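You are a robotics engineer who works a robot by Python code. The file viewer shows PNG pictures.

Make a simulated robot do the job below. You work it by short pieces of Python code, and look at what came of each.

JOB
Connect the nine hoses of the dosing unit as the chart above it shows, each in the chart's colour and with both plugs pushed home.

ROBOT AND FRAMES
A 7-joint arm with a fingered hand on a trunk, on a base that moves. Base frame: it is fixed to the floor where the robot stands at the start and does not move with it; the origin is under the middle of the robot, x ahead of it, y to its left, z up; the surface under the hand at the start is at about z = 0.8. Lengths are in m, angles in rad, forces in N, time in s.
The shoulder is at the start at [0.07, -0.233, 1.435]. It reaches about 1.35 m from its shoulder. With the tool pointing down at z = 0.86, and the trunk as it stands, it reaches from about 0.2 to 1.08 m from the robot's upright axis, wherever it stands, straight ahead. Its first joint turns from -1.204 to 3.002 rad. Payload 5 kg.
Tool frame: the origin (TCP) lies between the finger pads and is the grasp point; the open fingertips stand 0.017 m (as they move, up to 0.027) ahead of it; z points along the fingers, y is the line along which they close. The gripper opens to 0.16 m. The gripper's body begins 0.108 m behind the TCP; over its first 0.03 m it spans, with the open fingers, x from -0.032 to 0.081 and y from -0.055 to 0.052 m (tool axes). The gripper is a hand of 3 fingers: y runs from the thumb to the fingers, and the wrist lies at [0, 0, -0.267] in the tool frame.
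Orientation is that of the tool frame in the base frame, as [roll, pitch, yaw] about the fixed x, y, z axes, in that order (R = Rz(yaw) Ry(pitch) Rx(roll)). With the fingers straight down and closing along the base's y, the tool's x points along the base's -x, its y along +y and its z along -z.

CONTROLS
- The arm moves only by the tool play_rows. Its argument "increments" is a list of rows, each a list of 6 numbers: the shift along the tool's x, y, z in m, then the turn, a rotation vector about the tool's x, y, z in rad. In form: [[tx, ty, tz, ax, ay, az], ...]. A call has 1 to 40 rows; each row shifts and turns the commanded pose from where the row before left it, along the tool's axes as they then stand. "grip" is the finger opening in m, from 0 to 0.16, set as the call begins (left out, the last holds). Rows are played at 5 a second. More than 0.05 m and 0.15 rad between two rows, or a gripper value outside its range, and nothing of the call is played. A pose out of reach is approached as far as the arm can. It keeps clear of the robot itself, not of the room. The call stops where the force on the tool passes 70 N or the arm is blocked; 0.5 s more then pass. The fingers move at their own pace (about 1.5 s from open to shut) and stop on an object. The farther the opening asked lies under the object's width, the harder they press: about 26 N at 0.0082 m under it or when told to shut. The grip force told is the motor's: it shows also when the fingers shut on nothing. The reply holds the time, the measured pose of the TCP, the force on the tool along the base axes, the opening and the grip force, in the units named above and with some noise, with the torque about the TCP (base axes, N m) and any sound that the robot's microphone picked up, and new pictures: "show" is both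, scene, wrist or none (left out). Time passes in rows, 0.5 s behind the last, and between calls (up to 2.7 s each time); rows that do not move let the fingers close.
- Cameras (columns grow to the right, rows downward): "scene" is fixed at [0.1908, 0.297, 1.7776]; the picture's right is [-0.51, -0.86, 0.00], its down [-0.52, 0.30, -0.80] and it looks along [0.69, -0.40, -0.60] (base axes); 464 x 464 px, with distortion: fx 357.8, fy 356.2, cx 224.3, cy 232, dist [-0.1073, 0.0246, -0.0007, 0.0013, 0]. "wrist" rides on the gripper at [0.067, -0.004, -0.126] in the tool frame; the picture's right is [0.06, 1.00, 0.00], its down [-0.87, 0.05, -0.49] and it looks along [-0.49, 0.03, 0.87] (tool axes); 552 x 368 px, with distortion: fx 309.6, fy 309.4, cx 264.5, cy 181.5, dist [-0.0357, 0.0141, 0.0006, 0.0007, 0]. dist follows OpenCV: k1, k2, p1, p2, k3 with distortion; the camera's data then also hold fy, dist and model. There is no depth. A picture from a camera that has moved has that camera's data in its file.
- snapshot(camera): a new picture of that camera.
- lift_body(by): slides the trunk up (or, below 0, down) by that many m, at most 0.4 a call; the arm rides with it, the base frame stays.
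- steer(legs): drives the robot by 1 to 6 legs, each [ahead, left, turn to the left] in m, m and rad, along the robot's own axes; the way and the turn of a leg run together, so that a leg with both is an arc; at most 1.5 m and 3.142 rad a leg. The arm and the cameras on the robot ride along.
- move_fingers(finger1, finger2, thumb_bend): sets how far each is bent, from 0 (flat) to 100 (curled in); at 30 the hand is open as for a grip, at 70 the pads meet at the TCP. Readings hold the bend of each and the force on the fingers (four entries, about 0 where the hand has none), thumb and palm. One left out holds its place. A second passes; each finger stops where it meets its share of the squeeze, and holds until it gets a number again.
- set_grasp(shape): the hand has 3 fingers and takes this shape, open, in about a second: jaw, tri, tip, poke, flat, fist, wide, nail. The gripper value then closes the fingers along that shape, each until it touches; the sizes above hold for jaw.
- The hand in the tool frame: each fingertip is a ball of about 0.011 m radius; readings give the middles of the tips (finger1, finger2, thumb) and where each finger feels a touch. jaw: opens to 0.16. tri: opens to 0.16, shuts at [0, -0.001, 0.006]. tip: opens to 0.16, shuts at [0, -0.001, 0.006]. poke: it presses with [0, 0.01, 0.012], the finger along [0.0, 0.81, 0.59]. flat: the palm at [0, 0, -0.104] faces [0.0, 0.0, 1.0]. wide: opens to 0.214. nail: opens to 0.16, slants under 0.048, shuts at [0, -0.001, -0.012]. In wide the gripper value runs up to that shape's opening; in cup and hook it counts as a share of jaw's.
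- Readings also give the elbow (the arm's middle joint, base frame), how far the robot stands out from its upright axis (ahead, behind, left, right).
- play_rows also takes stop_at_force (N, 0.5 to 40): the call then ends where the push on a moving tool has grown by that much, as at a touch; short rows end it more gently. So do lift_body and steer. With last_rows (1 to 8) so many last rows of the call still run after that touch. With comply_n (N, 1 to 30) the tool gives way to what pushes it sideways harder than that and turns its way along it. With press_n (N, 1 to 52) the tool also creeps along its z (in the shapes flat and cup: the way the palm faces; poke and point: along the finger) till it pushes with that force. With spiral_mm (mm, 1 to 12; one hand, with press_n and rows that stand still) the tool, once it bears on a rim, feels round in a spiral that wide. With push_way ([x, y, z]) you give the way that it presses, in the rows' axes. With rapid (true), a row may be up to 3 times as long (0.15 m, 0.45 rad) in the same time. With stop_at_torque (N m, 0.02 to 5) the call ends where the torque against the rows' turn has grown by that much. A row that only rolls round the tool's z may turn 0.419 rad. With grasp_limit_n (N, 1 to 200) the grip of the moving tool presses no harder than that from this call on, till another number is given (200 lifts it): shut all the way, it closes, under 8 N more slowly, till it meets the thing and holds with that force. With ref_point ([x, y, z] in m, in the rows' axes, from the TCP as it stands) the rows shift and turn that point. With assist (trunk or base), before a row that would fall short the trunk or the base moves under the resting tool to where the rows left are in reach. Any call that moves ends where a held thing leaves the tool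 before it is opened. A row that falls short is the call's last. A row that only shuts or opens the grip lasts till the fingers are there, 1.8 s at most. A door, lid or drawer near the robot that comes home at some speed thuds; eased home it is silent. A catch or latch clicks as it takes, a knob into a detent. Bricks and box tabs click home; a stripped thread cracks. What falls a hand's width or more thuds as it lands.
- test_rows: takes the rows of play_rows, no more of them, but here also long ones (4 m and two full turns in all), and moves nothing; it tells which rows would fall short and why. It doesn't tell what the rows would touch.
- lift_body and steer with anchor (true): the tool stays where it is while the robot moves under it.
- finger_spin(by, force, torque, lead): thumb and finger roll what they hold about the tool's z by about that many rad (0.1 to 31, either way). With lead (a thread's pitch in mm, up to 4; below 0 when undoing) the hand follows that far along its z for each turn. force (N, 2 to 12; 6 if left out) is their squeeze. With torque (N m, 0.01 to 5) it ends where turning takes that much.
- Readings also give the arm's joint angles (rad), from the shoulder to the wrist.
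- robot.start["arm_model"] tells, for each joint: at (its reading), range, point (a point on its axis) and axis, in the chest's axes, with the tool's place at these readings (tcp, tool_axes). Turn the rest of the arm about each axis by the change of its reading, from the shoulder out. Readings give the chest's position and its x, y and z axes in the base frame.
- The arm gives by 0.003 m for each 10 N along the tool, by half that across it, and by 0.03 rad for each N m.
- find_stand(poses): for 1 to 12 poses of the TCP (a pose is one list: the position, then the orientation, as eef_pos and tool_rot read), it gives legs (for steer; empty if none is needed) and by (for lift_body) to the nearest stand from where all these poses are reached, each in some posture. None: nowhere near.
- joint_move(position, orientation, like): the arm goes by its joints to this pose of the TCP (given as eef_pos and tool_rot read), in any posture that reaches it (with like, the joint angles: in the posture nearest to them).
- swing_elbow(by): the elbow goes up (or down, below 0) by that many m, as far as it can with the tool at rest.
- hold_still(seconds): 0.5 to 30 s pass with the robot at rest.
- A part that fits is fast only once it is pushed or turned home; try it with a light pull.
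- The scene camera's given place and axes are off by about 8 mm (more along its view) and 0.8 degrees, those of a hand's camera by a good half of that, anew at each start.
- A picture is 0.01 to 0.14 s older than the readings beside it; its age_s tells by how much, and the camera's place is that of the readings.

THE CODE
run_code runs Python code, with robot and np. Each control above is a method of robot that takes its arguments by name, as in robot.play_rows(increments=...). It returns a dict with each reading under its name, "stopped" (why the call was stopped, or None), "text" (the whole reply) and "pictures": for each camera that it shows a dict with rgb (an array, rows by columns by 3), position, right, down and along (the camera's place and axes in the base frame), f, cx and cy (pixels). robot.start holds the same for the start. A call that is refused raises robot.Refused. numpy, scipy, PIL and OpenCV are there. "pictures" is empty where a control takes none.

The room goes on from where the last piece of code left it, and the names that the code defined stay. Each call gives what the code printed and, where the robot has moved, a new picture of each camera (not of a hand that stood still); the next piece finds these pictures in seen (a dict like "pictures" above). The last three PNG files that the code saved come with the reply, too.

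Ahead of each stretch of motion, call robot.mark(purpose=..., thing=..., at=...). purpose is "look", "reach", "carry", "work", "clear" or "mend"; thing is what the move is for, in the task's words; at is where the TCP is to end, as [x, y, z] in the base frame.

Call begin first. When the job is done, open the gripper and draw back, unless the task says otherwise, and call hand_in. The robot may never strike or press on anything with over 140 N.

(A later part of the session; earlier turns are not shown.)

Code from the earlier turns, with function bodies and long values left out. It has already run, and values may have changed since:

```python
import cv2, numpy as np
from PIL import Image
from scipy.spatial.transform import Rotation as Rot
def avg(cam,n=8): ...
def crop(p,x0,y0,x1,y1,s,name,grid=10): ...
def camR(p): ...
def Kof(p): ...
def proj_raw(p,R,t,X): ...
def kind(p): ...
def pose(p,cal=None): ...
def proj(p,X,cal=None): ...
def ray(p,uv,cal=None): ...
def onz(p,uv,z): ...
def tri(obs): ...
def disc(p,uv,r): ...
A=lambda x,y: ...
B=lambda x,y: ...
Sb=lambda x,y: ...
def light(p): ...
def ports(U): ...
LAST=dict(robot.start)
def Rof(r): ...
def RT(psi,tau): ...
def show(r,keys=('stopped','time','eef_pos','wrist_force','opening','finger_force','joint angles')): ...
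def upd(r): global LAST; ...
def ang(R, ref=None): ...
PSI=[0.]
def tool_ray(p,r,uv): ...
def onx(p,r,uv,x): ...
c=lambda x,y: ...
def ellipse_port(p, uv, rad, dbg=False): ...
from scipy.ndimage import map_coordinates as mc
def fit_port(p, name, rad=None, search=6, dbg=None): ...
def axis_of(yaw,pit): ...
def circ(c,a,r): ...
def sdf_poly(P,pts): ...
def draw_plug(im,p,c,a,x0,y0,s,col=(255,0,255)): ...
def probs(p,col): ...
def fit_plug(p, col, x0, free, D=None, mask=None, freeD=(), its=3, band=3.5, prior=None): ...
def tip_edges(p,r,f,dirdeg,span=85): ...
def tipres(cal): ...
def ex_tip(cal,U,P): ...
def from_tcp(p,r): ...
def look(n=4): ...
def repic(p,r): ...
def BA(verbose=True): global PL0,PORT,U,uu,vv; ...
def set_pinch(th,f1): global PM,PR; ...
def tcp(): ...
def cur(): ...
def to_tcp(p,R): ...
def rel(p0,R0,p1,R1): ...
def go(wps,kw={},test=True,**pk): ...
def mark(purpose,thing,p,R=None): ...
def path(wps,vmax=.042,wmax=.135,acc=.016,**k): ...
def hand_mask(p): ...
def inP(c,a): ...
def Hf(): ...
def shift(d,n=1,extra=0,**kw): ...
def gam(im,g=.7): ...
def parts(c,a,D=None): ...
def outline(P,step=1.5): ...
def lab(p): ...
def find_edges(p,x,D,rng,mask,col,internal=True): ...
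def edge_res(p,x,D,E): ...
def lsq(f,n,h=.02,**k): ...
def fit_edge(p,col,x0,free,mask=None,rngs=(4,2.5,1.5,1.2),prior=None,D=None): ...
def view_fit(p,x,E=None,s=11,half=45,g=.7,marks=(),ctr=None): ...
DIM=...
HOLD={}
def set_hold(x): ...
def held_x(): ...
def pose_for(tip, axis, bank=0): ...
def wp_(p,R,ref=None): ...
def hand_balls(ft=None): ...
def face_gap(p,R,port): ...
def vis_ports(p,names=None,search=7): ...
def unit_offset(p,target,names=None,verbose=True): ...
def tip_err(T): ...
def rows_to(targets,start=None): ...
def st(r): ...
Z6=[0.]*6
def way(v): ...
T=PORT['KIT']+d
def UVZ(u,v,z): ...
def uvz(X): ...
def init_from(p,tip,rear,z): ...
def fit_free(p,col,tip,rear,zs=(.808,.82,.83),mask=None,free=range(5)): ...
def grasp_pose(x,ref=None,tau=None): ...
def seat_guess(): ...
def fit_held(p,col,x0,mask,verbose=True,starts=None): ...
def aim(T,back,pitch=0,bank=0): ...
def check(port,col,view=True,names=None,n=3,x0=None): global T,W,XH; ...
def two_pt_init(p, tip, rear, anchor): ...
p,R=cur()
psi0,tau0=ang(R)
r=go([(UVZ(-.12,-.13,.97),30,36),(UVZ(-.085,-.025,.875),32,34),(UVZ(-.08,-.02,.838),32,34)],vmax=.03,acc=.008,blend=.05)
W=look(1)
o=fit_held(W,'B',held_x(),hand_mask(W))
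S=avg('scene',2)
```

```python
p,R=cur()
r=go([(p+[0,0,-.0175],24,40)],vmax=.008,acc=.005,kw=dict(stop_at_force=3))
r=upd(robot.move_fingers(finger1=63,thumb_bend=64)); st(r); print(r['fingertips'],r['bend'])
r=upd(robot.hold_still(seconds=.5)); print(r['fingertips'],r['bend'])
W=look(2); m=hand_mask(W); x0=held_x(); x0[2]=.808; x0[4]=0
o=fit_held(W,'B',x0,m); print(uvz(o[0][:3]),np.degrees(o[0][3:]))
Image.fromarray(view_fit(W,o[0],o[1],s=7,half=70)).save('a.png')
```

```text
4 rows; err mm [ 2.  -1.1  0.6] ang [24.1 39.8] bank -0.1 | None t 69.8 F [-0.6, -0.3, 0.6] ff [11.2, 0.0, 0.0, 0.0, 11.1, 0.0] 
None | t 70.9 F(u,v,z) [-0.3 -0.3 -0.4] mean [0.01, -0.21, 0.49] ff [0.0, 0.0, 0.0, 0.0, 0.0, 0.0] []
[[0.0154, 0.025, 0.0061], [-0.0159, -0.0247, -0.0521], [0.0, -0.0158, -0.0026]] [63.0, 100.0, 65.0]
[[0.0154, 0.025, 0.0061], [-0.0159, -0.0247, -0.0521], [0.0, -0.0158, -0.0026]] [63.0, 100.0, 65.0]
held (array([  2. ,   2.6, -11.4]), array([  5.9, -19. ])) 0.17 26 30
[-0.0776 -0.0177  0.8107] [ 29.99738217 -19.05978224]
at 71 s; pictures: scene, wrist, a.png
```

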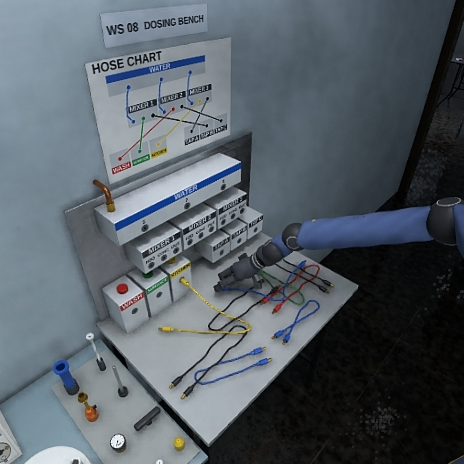

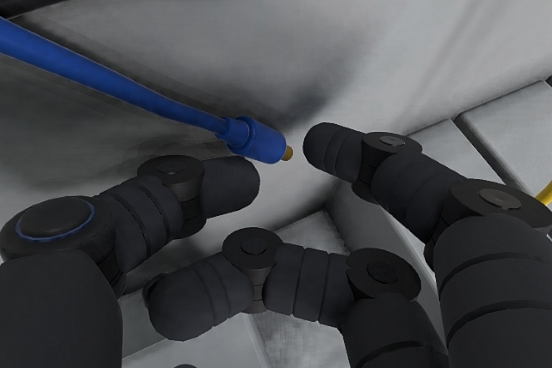

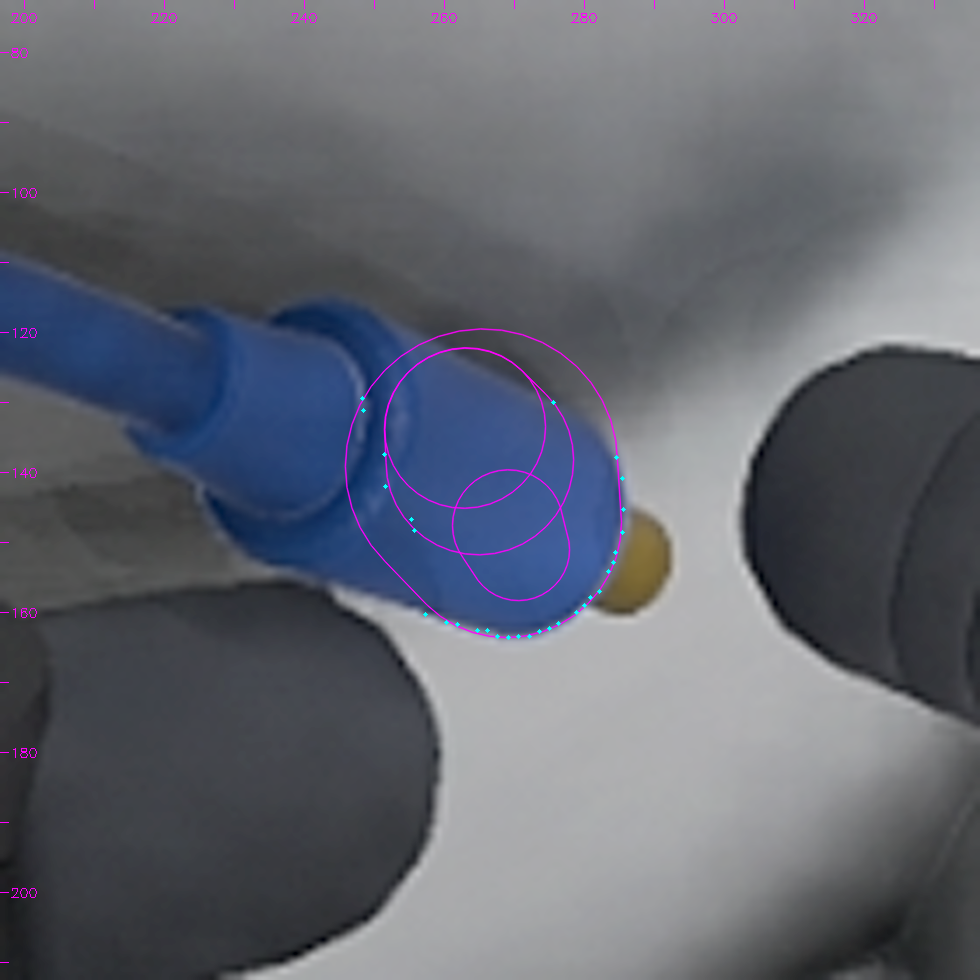

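```python
import time
def cmaps(p,col):
    key='cm'+col
    if key not in p:
        I=p['rgb'].astype(np.float32); Rr,G,Bb=I[...,0],I[...,1],I[...,2]; mx=I.max(2)+8
        brass=np.clip(((np.minimum(Rr,G*1.3)-Bb)/mx-.12)/.2,0,1)*(G>.55*Rr)*(Rr>=G*.98)
        if col=='K': body=np.clip((80-I.mean(2))/25,0,1)*(1-brass)
        else:
            sat={'Y':(np.minimum(Rr,G)-Bb)/mx,'G':(G-np.maximum(Rr,Bb))/mx,'R':(Rr-np.maximum(G,Bb))/mx,'B':(Bb-np.maximum(Rr,G))/mx}[col]
            body=np.clip((sat-.12)/.15,0,1)
        p[key]=(body,brass)
    return p[key]
T12=np.linspace(0,2*np.pi,14,endpoint=False)
def lowparts(x):
    c=x[:3];a=axis_of(*x[3:5]); e1=np.array([a[1],-a[0],0]);e1/=np.linalg.norm(e1);e2=np.cross(a,e1); C=np.outer(np.cos(T12),e1)+np.outer(np.sin(T12),e2); D=DIM;h=D['lb']/2
    prof=[(h,D['rb']),(-h,D['rb']),(-h,D['rc0']),(-h-D['lc'],D['rc1']),(h,D['rp']),(h+D['lp']-.001,D['rp']),(-h-D['lc'],D['rh']),(-h-D['lc']-.018,D['rh'])]
    return np.concatenate([c+a*s_+r_*C for s_,r_ in prof])
def region_search(p,col,x0,sig,mask,n=60,its=7,seed=0,basis=None,half=85):
    body,brass=cmaps(p,col); Rr,t=pose(p); c0=proj(p,x0[:3])[0].astype(int); X0,Y0=np.maximum(c0-half,0); X1,Y1=c0+half
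    b=body[Y0:Y1,X0:X1]; br=brass[Y0:Y1,X0:X1]; m=mask[Y0:Y1,X0:X1].astype(np.float32)
    wb=(2*b-1)*m; wp=(2*br-1)*m*1.5; buf=np.zeros(b.shape,np.uint8)
    def score(x):
        P=(proj_raw(p,Rr,t,lowparts(x))-[X0,Y0]).reshape(4,28,2); buf[:]=0; behind=(t-x[:3])@axis_of(*x[3:5])<0
        for k in((2,0,1,3) if behind else (3,1,0,2)): cv2.fillConvexPoly(buf,cv2.convexHull((P[k]*8).astype(np.int32)),2 if k==2 else 1,8,3)
        return float(wb[buf==1].sum()+wp[buf==2].sum())
    rng=np.random.default_rng(seed); mu=x0.copy(); L=(np.eye(5) if basis is None else basis)*np.array(sig); C=L@L.T; Pi=np.linalg.pinv(L); best=(-1e9,x0)
    for it in range(its):
        Z=rng.multivariate_normal(mu,C,n*(3 if it==0 else 1)); sc=np.array([score(z)-6*np.sum((Pi@(z-x0))**2) for z in Z]); i=np.argsort(-sc)[:10]
        if sc[i[0]]>best[0]: best=(sc[i[0]],Z[i[0]])
        El=Z[i]; C=.65*((El-mu).T@(El-mu)/len(El)*.5+np.cov(El.T)*.5)+.25*C; mu=(El.mean(0)+best[1])/2
    return best[1],best[0]
def fit_table(p,col,x0,mask=None,pos=.006,yaw=20,free=(0,1,3,4)):
    mask=(hand_mask(p) if col!='K' else geo_mask(p)) if mask is None else mask
    x,sc=region_search(p,col,np.array(x0,float),[pos,pos,1e-5,np.radians(yaw),np.radians(3)],mask)
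    z0=x[2]
    o=fit_edge(p,col,x,free,mask=mask,rngs=(3,2,1.5,1.2),prior=lambda y:np.r_[y[4]/.2,(y[2]-z0)/.003])
    print('plug uvz',uvz(o[0][:3]),'yaw,pitch',np.degrees(o[0][3:]).round(1),'fit',round(o[2],2),o[3],len(o[1]),'inP',inP(o[0][:3],axis_of(*o[0][3:]))); return o
t0=time.time(); o=fit_table(W,'B',init_from(W,(292,154),(240,132),.808)); print(time.time()-t0)
Image.fromarray(view_fit(W,o[0],o[1],s=7,half=70)).save('a.png')
```

```text
plug uvz [-0.0778 -0.0217  0.808 ] yaw,pitch [52.6  0.3] fit 0.14 63 65 inP (array([  1.2,  -1.2, -14.2]), array([28.5,  0.3]))
0.5142092704772949
at 71 s; pictures: a.png
```

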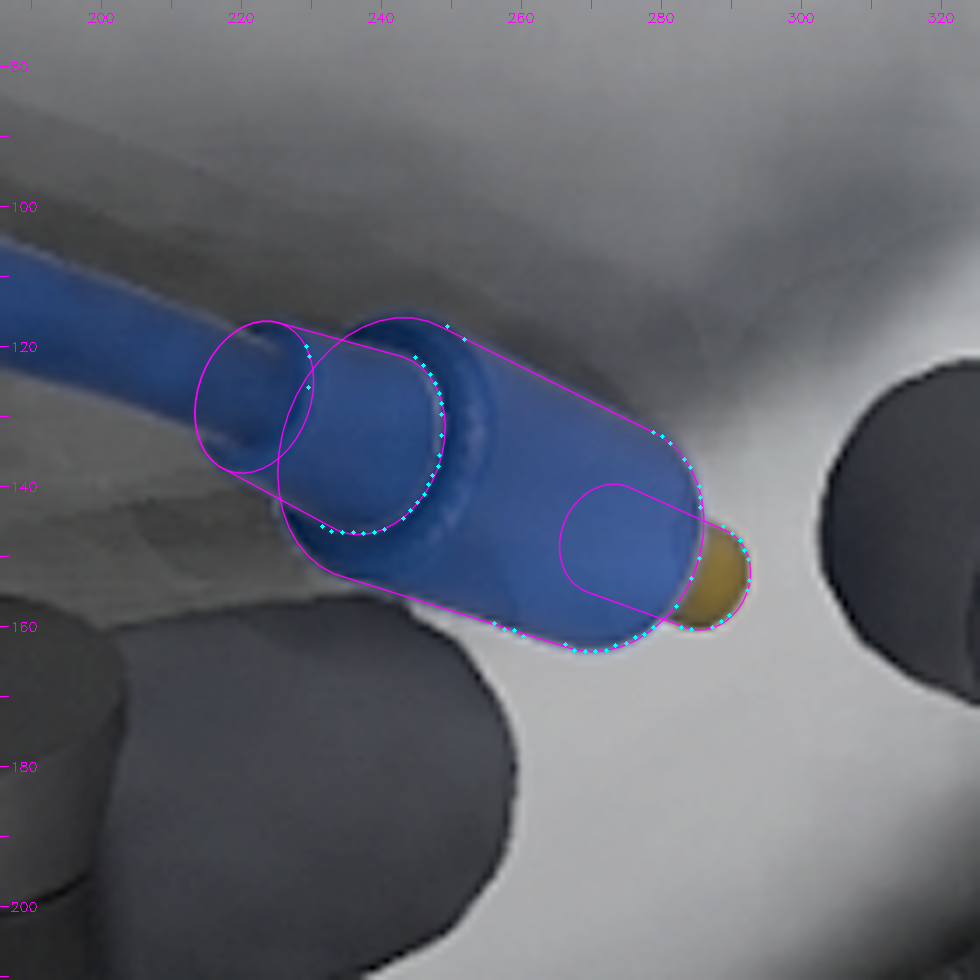

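```python
GOFF=np.array([.007,.0035,-.0047])
G,ps_,ta=grasp_pose(o[0]); p,R=cur()
mark('reach','blue hose plug',G,RT(ps_,ta))
r=go([(G+[0,0,.010],ps_,ta),(G,ps_,ta)],vmax=.008,acc=.005,wmax=.08,blend=.004)
r=upd(robot.hold_still(seconds=.5)); st(r); print(r['fingertips'])
W=look(1); o=fit_table(W,'B',o[0],pos=.002,yaw=5)
Image.fromarray(view_fit(W,o[0],o[1],s=7,half=70)).save('a.png')
```

```text
6 rows; err mm [ 0.1 -0.6  0.1] ang [40.7 39.8] bank -0.1 | None t 73.1 F [-0.7, 1.3, 2.6] ff [0.1, 0.1, 0.0, 0.1, 2.8, 0.0] 
None | t 73.6 F(u,v,z) [0.2 0.7 0.1] mean [-0.08, 0.69, 1.58] ff [0.0, 0.0, 0.0, 0.0, 0.1, 0.0] []
[[0.0154, 0.025, 0.0061], [-0.0159, -0.0247, -0.0521], [-0.0003, -0.0113, -0.0088]]
plug uvz [-0.0808 -0.0224  0.808 ] yaw,pitch [52.6 -0.2] fit 0.19 58 62 inP (array([ 3. ,  5.1, -3.3]), array([12. , -0.2]))
at 74 s; pictures: scene, wrist, a.png
```

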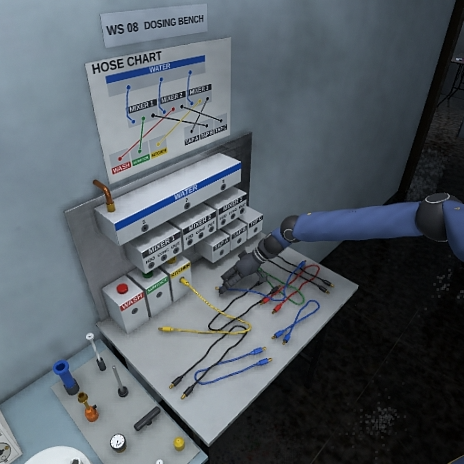

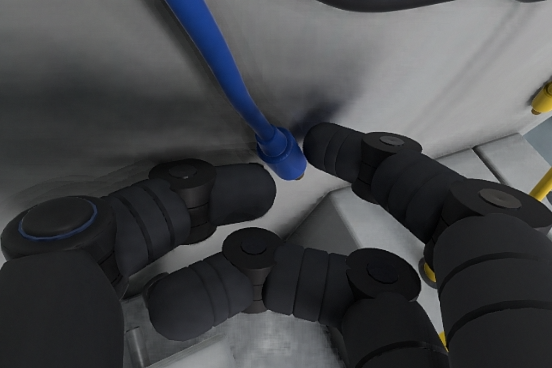

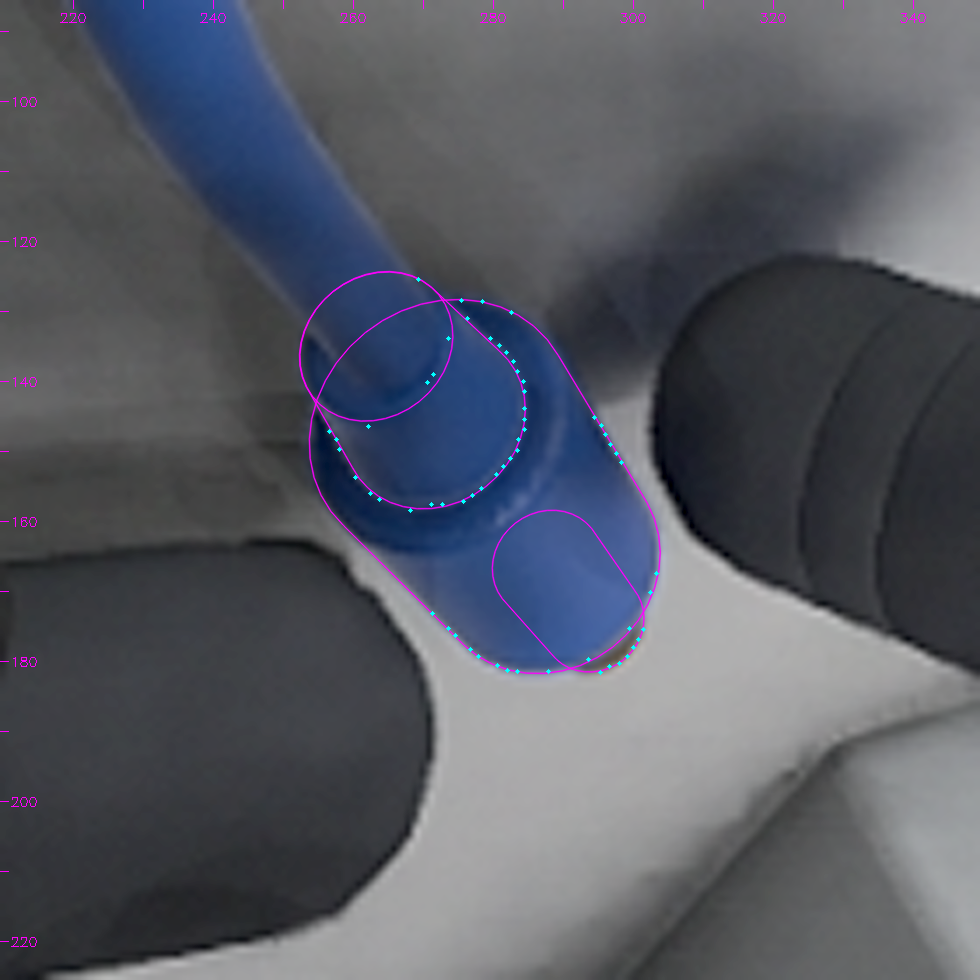

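```python
o=fit_table(W,'B',o[0],pos=.002,yaw=5,free=range(5))
r=shift(Hf()@np.array([-.003,0,.0005]))
r=upd(robot.move_fingers(finger1=78)); st(r); print(r['fingertips'],r.get('touch'),r['bend'])
W=look(1); o=fit_table(W,'B',o[0],pos=.003,yaw=6,free=range(5))
Image.fromarray(view_fit(W,o[0],o[1],s=8,half=55)).save('a.png')
```

```text
plug uvz [-0.082  -0.0232  0.8086] yaw,pitch [52.6 -0.3] fit 0.14 60 65 inP (array([ 1.5,  4.9, -2.7]), array([12. , -0.3]))
moved [-0.5  1.4  2. ] stopped in row 1: the held thing left the tool; the commanded pose is now the measured one t 77.2 F [-0.1, 0.4, 2.4] None ff [0.0, 0.0, 0.0, 0.0, 2.3, 0.0] 
None | t 78.3 F(u,v,z) [-0.4  0.7  3.3] mean [-0.32, 0.71, 2.29] ff [10.1, 0.1, 0.0, 0.0, 11.1, 0.0] []
[[0.0154, 0.0111, 0.0017], [-0.0159, -0.0247, -0.0521], [0.0009, -0.0148, -0.0037]] [[0.0128, 0.0051, 0.0035], None, [0.0063, -0.0086, 0.0033]] [71.0, 100.0, 64.0]
plug uvz [-0.0866 -0.0315  0.8085] yaw,pitch [53.9 -0.5] fit 0.09 46 46 inP (array([-5. , -2.9, -4.9]), array([13.3, -0.5]))
at 78 s; pictures: scene, wrist, a.png
```

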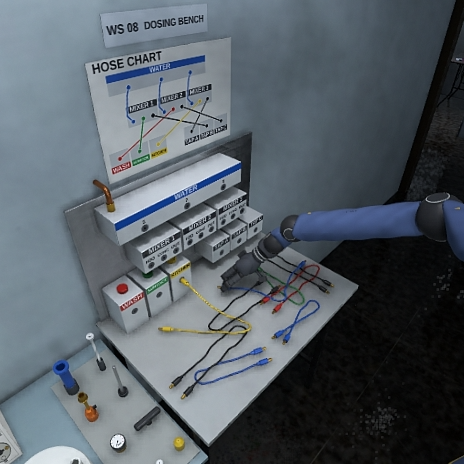

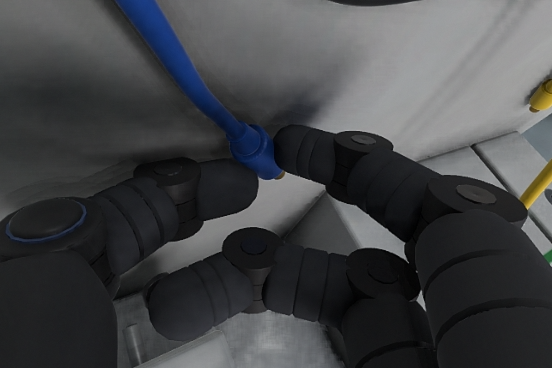

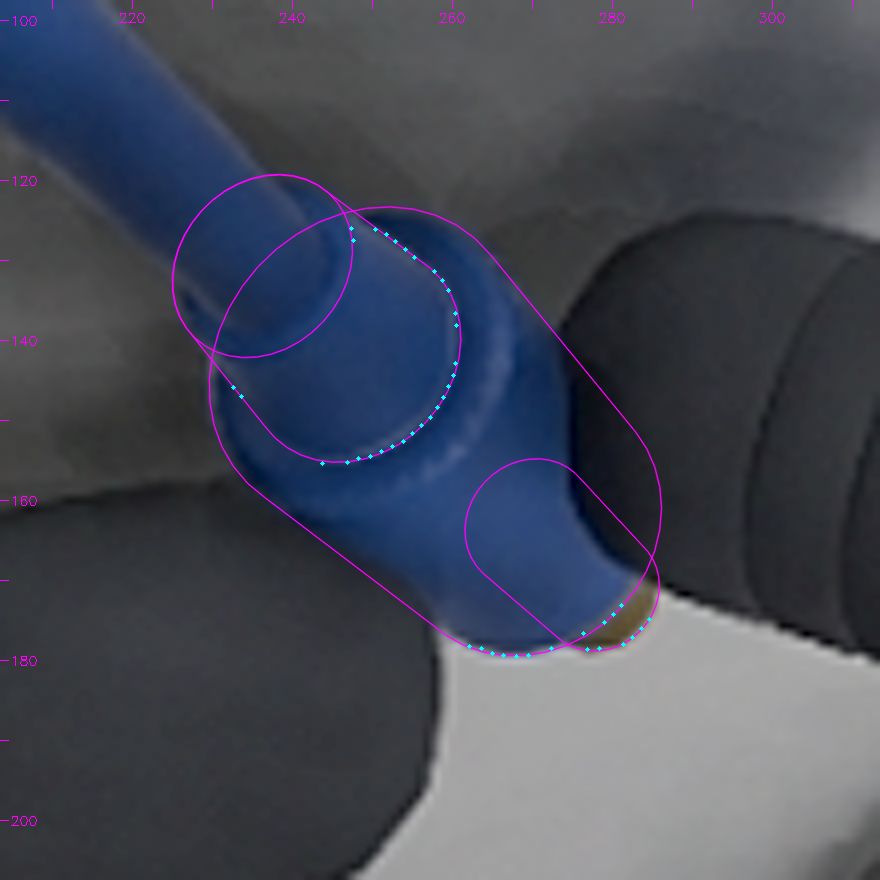

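```python
mark('mend','blue hose plug, grip farther back',cur()[0]-axis_of(o[0][3],0)*.011)
r=upd(robot.move_fingers(finger1=65)); st(r); print(r['fingertips'])
W=look(1); o=fit_table(W,'B',o[0],pos=.003,yaw=6,free=range(5))
GOFF=np.array([.007,.002,-.0052])
G,ps_,ta=grasp_pose(o[0]); p,R=cur()
def go2(wps,**k):
    for i in range(2):
        r=go(wps,**k)
        if not(r['stopped'] and 'left the tool' in r['stopped']): break
    return r
r=go2([(G,ps_,ta)],vmax=.006,acc=.005)
W=look(1); o=fit_table(W,'B',o[0],pos=.003,yaw=6,free=range(5)); print(r['fingertips'])
Image.fromarray(view_fit(W,o[0],o[1],s=8,half=55)).save('a.png')
```

```text
None | t 79.7 F(u,v,z) [ 0.5 -0.2  1.8] mean [-0.04, -0.02, 1.28] ff [0.1, 0.1, 0.0, 0.0, 1.5, 0.0] []
[[0.0146, 0.0231, 0.0054], [-0.0159, -0.0247, -0.0521], [0.0004, -0.0131, -0.0057]]
plug uvz [-0.0879 -0.0308  0.8081] yaw,pitch [50.  -0.5] fit 0.14 76 79 inP (array([-6. , -0.2, -4.4]), array([ 9.4, -0.5]))
4 rows; err mm [-0.1  0.3  1.2] ang [38.1 40.3] bank 0.2 | None t 81.0 F [0.3, -0.3, 2.2] ff [0.0, 0.1, 0.0, 0.0, 2.0, 0.0] 
plug uvz [-0.0889 -0.0308  0.8092] yaw,pitch [49.2 -0.2] fit 0.09 61 61 inP (array([ 5.9,  2. , -5.3]), array([11. , -0.3]))
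[[0.0154, 0.0208, 0.0061], [-0.0159, -0.0247, -0.0521], [-0.0003, -0.014, -0.0037]]
at 81 s; pictures: scene, wrist, a.png
```

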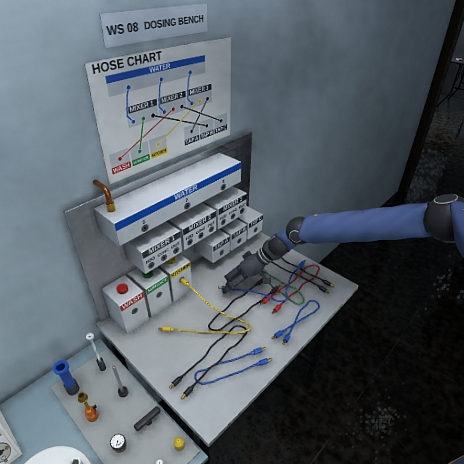

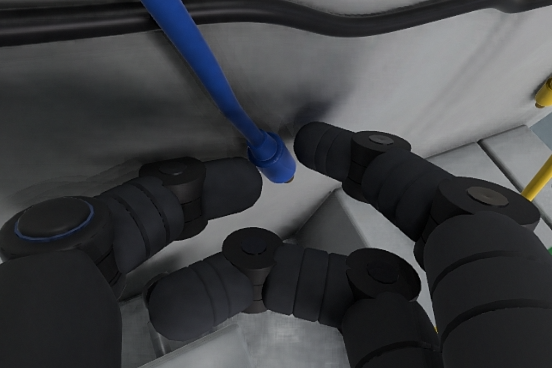

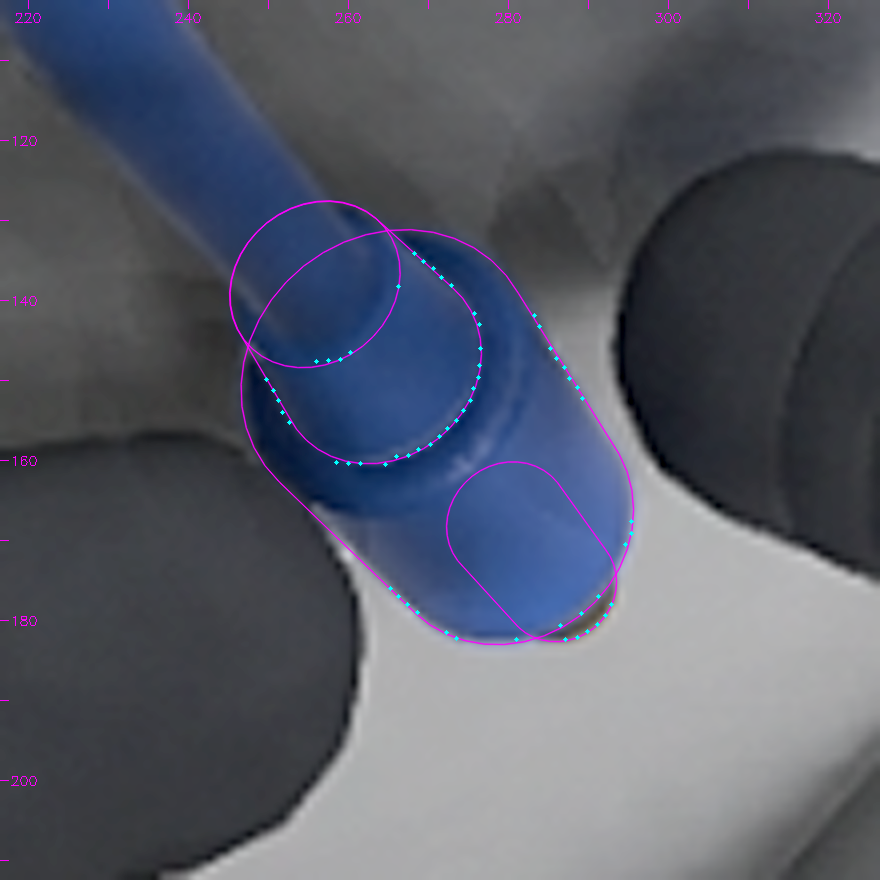

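```python
def R3(psi,tau,bank): return Rot.from_euler('z',psi,degrees=True).as_matrix()@Rot.from_euler('x',bank,degrees=True).as_matrix()@RT(0,tau)
def ang3(R,ref=None):
    y=R[:,1]; psi=np.degrees(np.arctan2(-y[0],y[1])); bank=np.degrees(np.arcsin(y[2]))
    if ref is not None: psi+=360*np.round((ref-psi)/360)
    z=(Rot.from_euler('z',psi,degrees=True).as_matrix()@Rot.from_euler('x',bank,degrees=True).as_matrix()).T@R[:,2]
    return psi,np.degrees(np.arctan2(z[0],-z[2])),bank
def _path(wps,vmax=.042,wmax=.135,blend=.06,acc=.016,start=None):
    p0,R0=start if start else cur()
    Q=[np.r_[p0,ang3(R0,PSI[0])]]+[np.r_[w[0],w[1],w[2],w[3] if len(w)>3 else 0] for w in wps]
    k=vmax/wmax
    D=[Q[0]]
    for i in range(1,len(Q)):
        a=D[-1]; tt=np.linspace(0,1,25)[1:]
        if i<len(Q)-1:
            f1=min(.5,blend/max(np.linalg.norm(Q[i][:3]-Q[i-1][:3]),1e-6)); f2=min(.5,blend/max(np.linalg.norm(Q[i][:3]-Q[i+1][:3]),1e-6))
            e=Q[i]+(Q[i-1]-Q[i])*f1; g=Q[i]+(Q[i+1]-Q[i])*f2
            D+=[a+(e-a)*t for t in tt]+[(1-t)**2*e+2*t*(1-t)*Q[i]+t*t*g for t in tt]
        else: D+=[a+(Q[i]-a)*t for t in tt]
    D=np.array(D); Rs=Rot.from_euler('ZXY',np.c_[D[:,3],D[:,5],-D[:,4]],degrees=True)
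    s=np.r_[0,np.cumsum(np.maximum(np.maximum(np.linalg.norm(np.diff(D[:,:3],axis=0),axis=1),k*(Rs[:-1].inv()*Rs[1:]).magnitude()),1e-9))]; L=s[-1]
    for n in range(1,300):
        v=np.array([min(vmax,acc*(i+.7),(acc*.75)*(n-i-.4)) for i in range(n)])
        if v.sum()>=L: break
    rows=[];poses=[];p,R=p0,R0
    for ti in np.cumsum(v)/v.sum()*L:
        q=np.array([np.interp(ti,s,D[:,j]) for j in range(6)]); R1=R3(*q[3:])
        rows.append([float(x) for x in rel(p,R,q[:3],R1)]); p,R=q[:3],R1; poses.append((p,R))
    return rows,poses
def wp_(p,R,ref=None): return (p,)+tuple(ang3(R,PSI[0] if ref is None else ref))
def go(wps,kw={},test=True,settle=0,**pk):
    rows,poses=path(wps,**pk); rows=rows+[Z6]*settle
    if test and 'assist' not in kw:
        t=robot.test_rows(increments=rows[:40])
        if not t['text'].startswith('every row'): raise RuntimeError(t['text'])
    for i in range(0,len(rows),40):
        r=upd(robot.play_rows(increments=rows[i:i+40],**kw))
        if r['stopped']: break
    p,R=cur(); PSI[0]=ang3(R,wps[-1][1])[0]
    print(len(rows),'rows; err mm',((p-wps[-1][0])*1000).round(1),'ang',np.round(ang3(R,PSI[0]),1),'|',r['stopped'],'t',r['time'],'F',r['wrist_force'],'ff',r['finger forces'],r.get('heard',''))
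    return r
def hold_str(x=None):
    x=held_x() if x is None else x; p,R=cur(); B=RT(0,40); c=B@(R.T@(x[:3]-p)); a=B@(R.T@axis_of(*x[3:5]))
    return (c*1000).round(1),np.degrees([np.arctan2(a[1],a[0]),np.arcsin(a[2])]).round(1)
def fit_held(p,col,x0,mask,spin=12,n=40,its=5):
    R=cur()[1]; a=axis_of(*x0[3:5]); e1=np.cross([0,0,1.],a); e1/=np.linalg.norm(e1); e2=np.cross(a,e1); d1=np.cross(R[:,1],a); d1/=np.linalg.norm(d1); d2=np.cross(a,d1)
    Bm=np.zeros((5,5)); Bm[:3,0]=a; Bm[:3,1]=d1; Bm[:3,2]=d2; cp=np.cos(x0[4])
    Bm[3:,3]=[d1@e1/cp,d1@e2]; Bm[3:,4]=[d2@e1/cp,d2@e2]; sig=np.array([.0015,.0018,.0012,np.radians(spin),np.radians(3+spin/5)])
    x,sc=region_search(p,col,x0,sig,mask,n=n,its=its,basis=Bm,half=70); Pi=np.linalg.inv(Bm*sig)
    o=fit_edge(p,col,x,range(5),mask=mask,rngs=(3,2,1.3),prior=lambda y:Pi@(y-x0)*.35)
    print('held',hold_str(o[0]),round(o[2],2),o[3],len(o[1])); return o
def ports_near(port,n=4): return sorted(PORT,key=lambda k:np.linalg.norm(PORT[k]-PORT[port]))[:n]
def check(port,col,spin=12,names=None):
    global W,T,XH
    W=look(1); m=hand_mask(W) if col!='K' else geo_mask(W)
    o=fit_held(W,col,held_x(),m,spin=spin); XH=o; set_hold(o[0]); T=PORT[port]+unit_offset(W,port,[k for k in (names or ports_near(port,7)) if k not in DONE]); print('tip err',tip_err(T))
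def save_check(name='a.png'): Image.fromarray(view_fit(W,XH[0],XH[1],s=8,half=55,marks=[T])).save(name)
DONE={'KIT'}
print(np.allclose(R3(20,30,10),Rot.from_euler('ZXY',[20,10,-30],degrees=True).as_matrix()@RT(0,0)))
r=upd(robot.move_fingers(finger1=78)); st(r); print(r['fingertips'],r.get('touch'),r['bend'])
W=look(1); o=fit_table(W,'B',o[0],pos=.003,yaw=6,free=range(5)); set_hold(o[0]); print(hold_str())
if o[3]>25 and hold_str()[0][0]>1.5:
    HOLD['c']=HOLD['c']+RT(0,40).T@np.array([0,0,-.0015])
    p,R=cur(); pp,Rh=aim(PORT['M2H'],.014,0,50); w=wp_(pp,Rh); print(w,face_gap(aim(PORT['M2H'],-.016,0,50)[0],Rh,'M2H'))
    mark('carry','blue hose plug to MIXER 2 H2O',aim(PORT['M2H'],-.016,0,50)[0],Rh)
    r=go([(p+[0,0,.04],PSI[0],40,8),(pp-uu*.025-vv*.02-[0,0,.05],)+w[1:],w],vmax=.04,acc=.012,blend=.04,settle=1)
    t0=time.time(); check('M2H','B'); print(time.time()-t0); save_check()
```

```text
True
None | t 82.3 F(u,v,z) [-0.3 -1.5  1.8] mean [0.05, 0.43, 2.15] ff [17.9, 0.0, 0.1, 0.0, 15.3, 0.1] []
[[0.0151, 0.0136, 0.0037], [-0.0159, -0.0247, -0.0521], [0.0005, -0.0121, -0.0051]] [[0.0118, 0.008, 0.0076], None, [0.0069, -0.0059, 0.0077]] [70.0, 100.0, 66.0]
plug uvz [-0.0921 -0.0316  0.8089] yaw,pitch [52.8  4.5] fit 0.1 53 55 inP (array([ 2.7,  2.8, -3.5]), array([14.7,  4.4]))
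(array([ 2.7,  2.8, -3.5]), array([14.6,  4.2]))
(array([ 1.00723991, -0.09088514,  1.02834806]), np.float64(-6.339278566046942), np.float64(18.9732853642963), np.float64(47.84140572309367)) {'f1': 2.9, 'th': 9.3, 'f1dip': 3.2, 'f1pip': 17.8, 'f2dip': 9.9, 'f2pip': 1.6, 'f2tip': 33.0, 'thdip': 26.2, 'thpip': 52.0}
14 rows; err mm [ 1.5 -0.3  0.5] ang [-6.  19.4 47.5] | None t 85.4 F [-0.7, -0.2, -0.5] ff [16.4, 0.0, 0.0, 0.0, 16.7, 0.0] 
held (array([10. ,  4.4, -8.1]), array([22.7, 22.5])) 0.21 27 39
ports [('M2H', array([-2. , -0.4]), 1.019, 25), ('M1O', array([-2. , -0.9]), 1.009, 48), ('M1C', array([-2.1, -0.8]), 1.006, 48)] offset u,v,z [-1.  -0.1 -1. ]
tip err (array([-6.2, -2.6,  7.6]), array([-9.7, 17.6]))
2.375115394592285
at 86 s; pictures: scene, wrist, a.png
```

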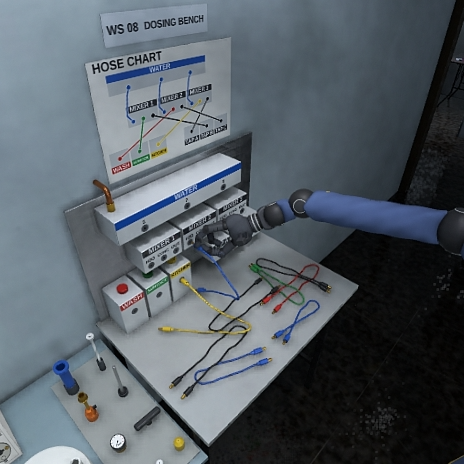

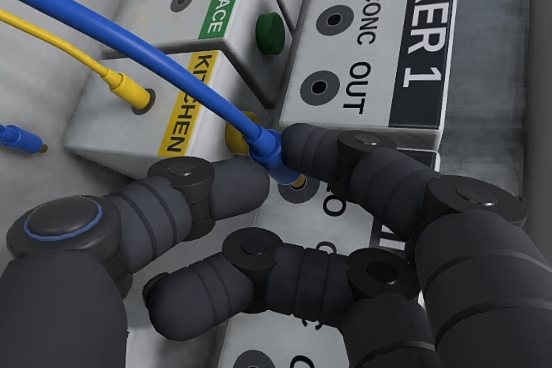

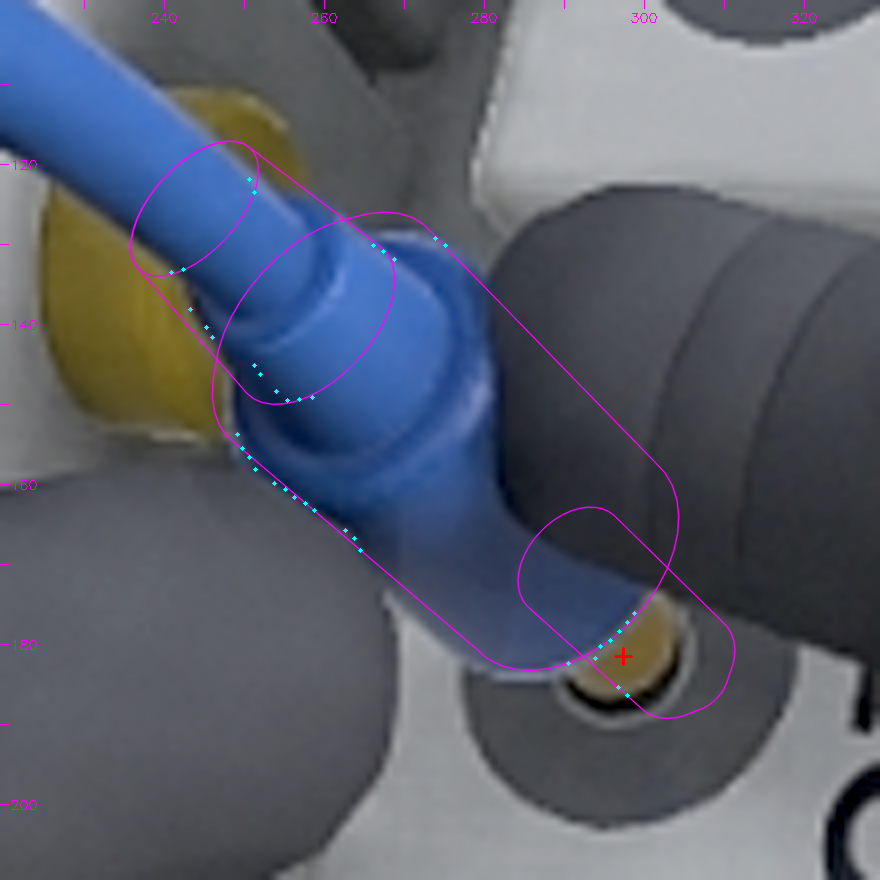

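```python
def find_edges(p,x,D,rng,mask,col,internal=True):
    c=x[:3];a=axis_of(*x[3:5]); Rr,t=pose(p); PP=[proj_raw(p,Rr,t,Q) for Q in parts(c,a,D)]; Lb=lab(p)
    behind=(t-c)@a/np.linalg.norm(t-c)<-.45
    ts=np.arange(-rng-1.5,rng+1.51,.25); QQ=[];NN=[];KK=[];TT=[]
    for k in (0,1,2,4):
        Q,N=outline(PP[k]); S=np.array([sdf_poly(PP[j],Q) for j in range(4)])
        oth=[j for j in range(4) if j!=k and not(k==4 and j==1)]; typ=np.where(S[oth].min(0)>1.2,1,0)
        if k==4: typ=np.where(behind&internal&(S[1]<-2)&(S[3]>1),3,0)
        if k==1 and behind and internal: typ=np.where((S[0]<-2.5)&(S[3]>2),2,typ)
        if k==0 and behind: typ=np.where((S[2]<-1.5)&(S[1]>2),4,typ)
        m=typ>0; QQ.append(Q[m]);NN.append(N[m]);KK.append(np.full(m.sum(),k));TT.append(typ[m])
    Q=np.concatenate(QQ);N=np.concatenate(NN);K=np.concatenate(KK);Ty=np.concatenate(TT)
    P=(Q[:,None]+ts[None,:,None]*N[:,None]).astype(np.float32)
    V=np.stack([mc(Lb[...,j],[P[...,1],P[...,0]],order=1,mode='nearest') for j in range(3)],-1); Gd=np.gradient(V,axis=1)*4; Gc=np.clip(-np.gradient(np.hypot(V[...,1],V[...,2]),axis=1)*4,0,None); GL=Gd[...,0]
    g=np.where(((K==2)|(col=='K'))[:,None],np.hypot(np.clip(GL,0,None),Gc),Gc+.5*abs(GL))
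    g=np.where((Ty==2)[:,None],np.clip(-GL,0,None),g); g=np.where((Ty==3)[:,None],np.clip(GL,0,None),g); g=np.where((Ty==4)[:,None],np.linalg.norm(Gd,axis=-1),g)
    i=np.clip((g*np.exp(-ts**2/(2*(rng*1.2)**2))*(abs(ts)<=rng)).argmax(1),1,len(ts)-2); j=np.arange(len(Q)); g0,g1,g2=g[j,i-1],g[j,i],g[j,i+1]
    thr=np.where((Ty==1)|(Ty==4),2.5,1.0)*(.5 if col=='K' else 1)
    ok=(g1>thr)&(g1>=np.maximum(g0,g2)); den=np.minimum(g0-2*g1+g2,-1e-6); e=Q+(ts[i]+.125*(g0-g2)/den)[:,None]*N
    ok&=(e[:,0]>1)&(e[:,1]>1)&(e[:,0]<Lb.shape[1]-2)&(e[:,1]<Lb.shape[0]-2)
    if mask is not None:
        o=np.nan_to_num(e+2.5*N*(Ty==1)[:,None]); ok&=mask[np.clip(np.round(o[:,1]),0,mask.shape[0]-1).astype(int),np.clip(np.round(o[:,0]),0,mask.shape[1]-1).astype(int)]
    return np.c_[K,Ty,e][ok]
def fit_edge(p,col,x0,free,mask=None,rngs=(4,2.5,1.5,1.2),prior=None,D=None):
    x=np.array(x0,float); D=D or DIM; free=list(free); sc=np.array([.001]*3+[.03]*2)[free]; Rr,t=pose(p)
    def er(y,E):
        PP=parts(y[:3],axis_of(*y[3:5]),D); r=np.zeros(len(E))
        for k in set(E[:,0].astype(int)): m=E[:,0]==k; r[m]=sdf_poly(proj_raw(p,Rr,t,PP[k]),E[m,2:])
        return r
    for rg in rngs:
        E=find_edges(p,x,D,rg,mask,col)
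        def f(q):
            y=x.copy(); y[free]+=q*sc; r=er(y,E); return r if prior is None else np.r_[r,prior(y)]
        n=len(free); r0=f(np.zeros(n)); J=np.stack([(f(.03*e)-r0)/.03 for e in np.eye(n)],1); q=np.zeros(n); fs=max(.3,rg/4)
        for it in range(8):
            w=1/(1+((r0+J@q)/(fs*(3 if it<2 else 1)))**2); w[len(E):]=1
            q=np.linalg.solve(J.T@(J*w[:,None])+.02*np.eye(n),-J.T@(w*r0))
        x[free]+=q*sc
    r=er(x,E); return x,E,float(np.median(abs(r))) if len(r) else 9,int((abs(r)<.5).sum())
def geo_mask(p,grow=.0012):
    pt,Rt=p.get('tcp',tcp()); ft=p.get('ft',LAST['fingertips']); m=np.zeros(p['rgb'].shape[:2],np.uint8); Rr,t=pose(p)
    f1=np.array(ft[0]);th=np.array(ft[2])
    chains=[[(f1,.0113),(f1+[0,.022,-.021],.014),([.015,.055,-.059],.018),([.015,.04,-.1],.018)],[(th,.012),(th+[0,-.023,-.018],.014),([0,-.057,-.056],.019),([0,-.04,-.1],.019)],[([-.015,-.025,-.052],.012),([-.015,-.003,-.036],.014),([-.015,.037,-.055],.018)]]
    for ch in chains:
        for (a,ra),(b,rb) in zip(ch,ch[1:]):
            for s_ in np.linspace(0,1,10):
                X=pt+Rt@(np.array(a)*(1-s_)+np.array(b)*s_); d=(X-t)@Rr[:,2]; uv=proj_raw(p,Rr,t,X)[0]
                if d>.02 and abs(uv).max()<2000: cv2.circle(m,tuple(int(v*8) for v in uv),int(8*(ra*(1-s_)+rb*s_+grow)/d*309.6),1,-1,8,3)
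    return m==0
def look(n=4):
    p=from_tcp(avg('wrist',n),LAST); p['tcp']=tcp(); p['ft']=LAST['fingertips']; return p
def mask_for(p,col):
    g=geo_mask(p)
    if col=='K': return g
    I=p['rgb'].astype(np.int16); neutral=((I.max(2)-I.min(2))<.25*I.max(2)+4)
    near=~geo_mask(p,.003)
    return ~(cv2.dilate((neutral&near&(I.mean(2)<np.percentile(I.mean(2)[~g],97)+3)).astype(np.uint8),np.ones((3,3),np.uint8))>0)
def fit_held(p,col,x0,mask,spin=12):
    R=cur()[1]; a=axis_of(*x0[3:5]); e1=np.cross([0,0,1.],a); e1/=np.linalg.norm(e1); e2=np.cross(a,e1); d1=np.cross(R[:,1],a); d1/=np.linalg.norm(d1); d2=np.cross(a,d1)
    Bm=np.zeros((5,5)); Bm[:3,0]=a; Bm[:3,1]=d1; Bm[:3,2]=d2; cp=np.cos(x0[4])
    Bm[3:,3]=[d1@e1/cp,d1@e2]; Bm[3:,4]=[d2@e1/cp,d2@e2]; sig=np.array([.002,.002,.0015,np.radians(spin),np.radians(4+spin/5)]); L=Bm*sig; Pi=np.linalg.inv(L)
    sg=np.sign(d1@(R@RT(0,40).T@np.array([0,0,1.]))); best=None
    starts=[(0,0,0,0,0),(0,0,0,.6,0),(0,-.8,0,.3,0),(0,0,0,-.5,0),(0,-.8,0,1.2,0),(0,.8,0,0,0),(0,0,.8,.3,0),(0,0,-.8,.3,0),(0,-1.5,0,2,0),(0,-1.5,0,3,-1)]
    for i,s_ in enumerate(starts):
        z=np.array(s_,float); z[[1,3]]*=sg
        try: o=fit_edge(p,col,x0+L@z,range(5),mask=mask,rngs=(4,2.5,1.5,1.2),prior=lambda y:Pi@(y-x0)*.3)
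        except Exception as ex: continue
        sc=o[3]-.5*(len(o[1])-o[3])
        if best is None or sc>best[0]: best=(sc,o)
        if i>=2 and best[0]>50: break
    o=best[1]; print('held',hold_str(o[0]),round(o[2],2),o[3],len(o[1])); return o
def check(port,col,spin=12,names=None):
    global W,T,XH
    W=look(1); m=mask_for(W,col)
    o=fit_held(W,col,held_x(),m,spin=spin); XH=o; set_hold(o[0]); T=PORT[port]+unit_offset(W,port,[k for k in (names or ports_near(port,7)) if k not in DONE]); print('tip err',tip_err(T))
def hold_from(c,yaw,pit): B=RT(0,40); HOLD['c']=B.T@np.array(c)*.001; HOLD['a']=B.T@axis_of(*np.radians([yaw,pit]))
hold_from([2.7,2.8,-4.5],14.6,5)
t0=time.time(); check('M2H','B'); print(time.time()-t0); save_check(); Image.fromarray((W['rgb']*(.4+.6*mask_for(W,'B')[...,None])).astype(np.uint8)).save('b.png')
```

```text
held (array([ 8.2,  3.9, -6. ]), array([15.8, 10.6])) 0.22 41 50
ports [('M1O', array([-1.2, -0.9]), 1.008, 48), ('M1C', array([-1.4, -0.8]), 1.007, 48)] offset u,v,z [-0.6  0.2 -0.7]
tip err (array([-6.8, -2.2,  2.6]), array([-4.2,  5.1]))
4.970125198364258
at 87 s; pictures: a.png, b.png
```

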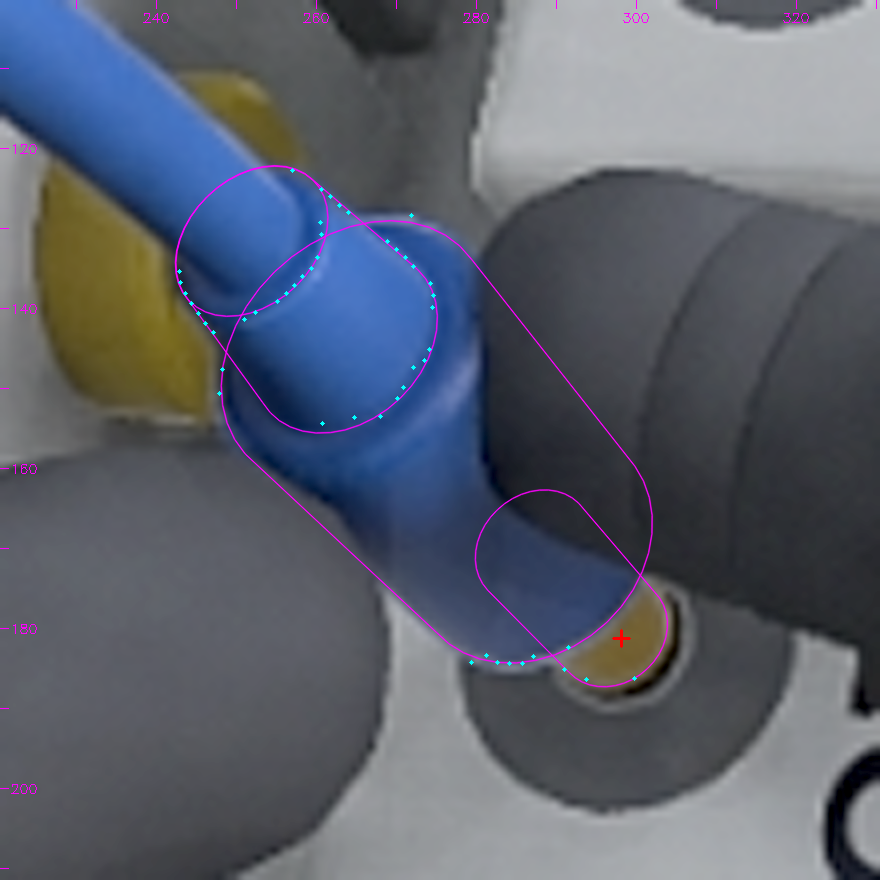

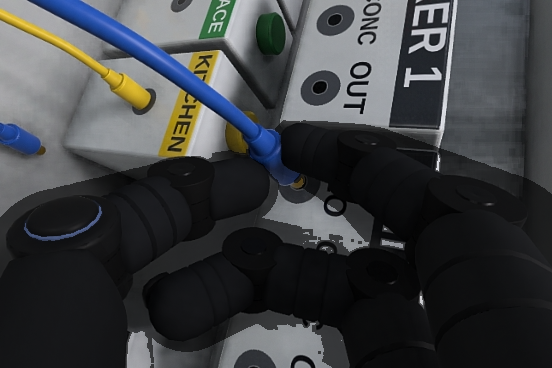

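```python
def mask_for(p,col):
    g=geo_mask(p)
    if col=='K': return g
    I=p['rgb'].astype(np.int16); neutral=((I.max(2)-I.min(2))<.3*I.max(2)+4)
    return ~(neutral&~geo_mask(p,.0008))
AXW=[2.5]
def fit_held(p,col,x0,mask,spin=12,nst=10):
    R=cur()[1]; a=axis_of(*x0[3:5]); e1=np.cross([0,0,1.],a); e1/=np.linalg.norm(e1); e2=np.cross(a,e1); d1=np.cross(R[:,1],a); d1/=np.linalg.norm(d1); d2=np.cross(a,d1)
    Bm=np.zeros((5,5)); Bm[:3,0]=a; Bm[:3,1]=d1; Bm[:3,2]=d2; cp=np.cos(x0[4])
    Bm[3:,3]=[d1@e1/cp,d1@e2]; Bm[3:,4]=[d2@e1/cp,d2@e2]; sig=np.array([.002,.002,.0015,np.radians(spin),np.radians(4+spin/5)]); L=Bm*sig; Pi=np.linalg.inv(L)
    sg=np.sign(d1@(R@RT(0,40).T@np.array([0,0,1.]))); best=None; wt=np.array([AXW[0],.3,.3,.3,.3])
    starts=[(0,0,0,0,0),(0,0,0,.6,0),(0,-.8,0,.3,0),(0,0,0,-.5,0),(0,-.8,0,1.2,0),(0,.8,0,0,0),(0,0,.8,.3,0),(0,0,-.8,.3,0),(0,-1.5,0,2,0),(0,-1.5,0,3,-1)][:nst]
    for i,s_ in enumerate(starts):
        z=np.array(s_,float); z[[1,3]]*=sg
        try: o=fit_edge(p,col,x0+L@z,range(5),mask=mask,rngs=(4,2.5,1.5),prior=lambda y:Pi@(y-x0)*wt)
        except Exception as ex: continue
        sc=o[3]-.5*(len(o[1])-o[3])
        if best is None or sc>best[0]: best=(sc,o)
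        if i>=1 and best[0]>38: break
    o=best[1]; print('held',hold_str(o[0]),round(o[2],2),o[3],len(o[1])); return o
hold_from([3.5,2.8,-4.5],15,9)
t0=time.time(); o=fit_held(W,'B',held_x(),mask_for(W,'B')); XH=o; set_hold(o[0]); print(time.time()-t0,tip_err(T)); save_check()
for pit in(0,): 
    ph,Rh=aim(T,-.016,0,50); print(face_gap(ph,Rh,'M2H'))
```

```text
held (array([ 3.4,  3.5, -3.3]), array([16.7, 10.5])) 0.3 47 64
0.41542625427246094 (array([-11.3,  -3.8,   5.4]), array([-3.6,  5.8]))
{'f1': 2.6, 'th': 9.4, 'f1dip': 0.4, 'f1pip': 10.3, 'f2dip': 7.6, 'f2pip': -5.2, 'f2tip': 30.8, 'thdip': 28.1, 'thpip': 52.2}
at 87 s; pictures: a.png
```

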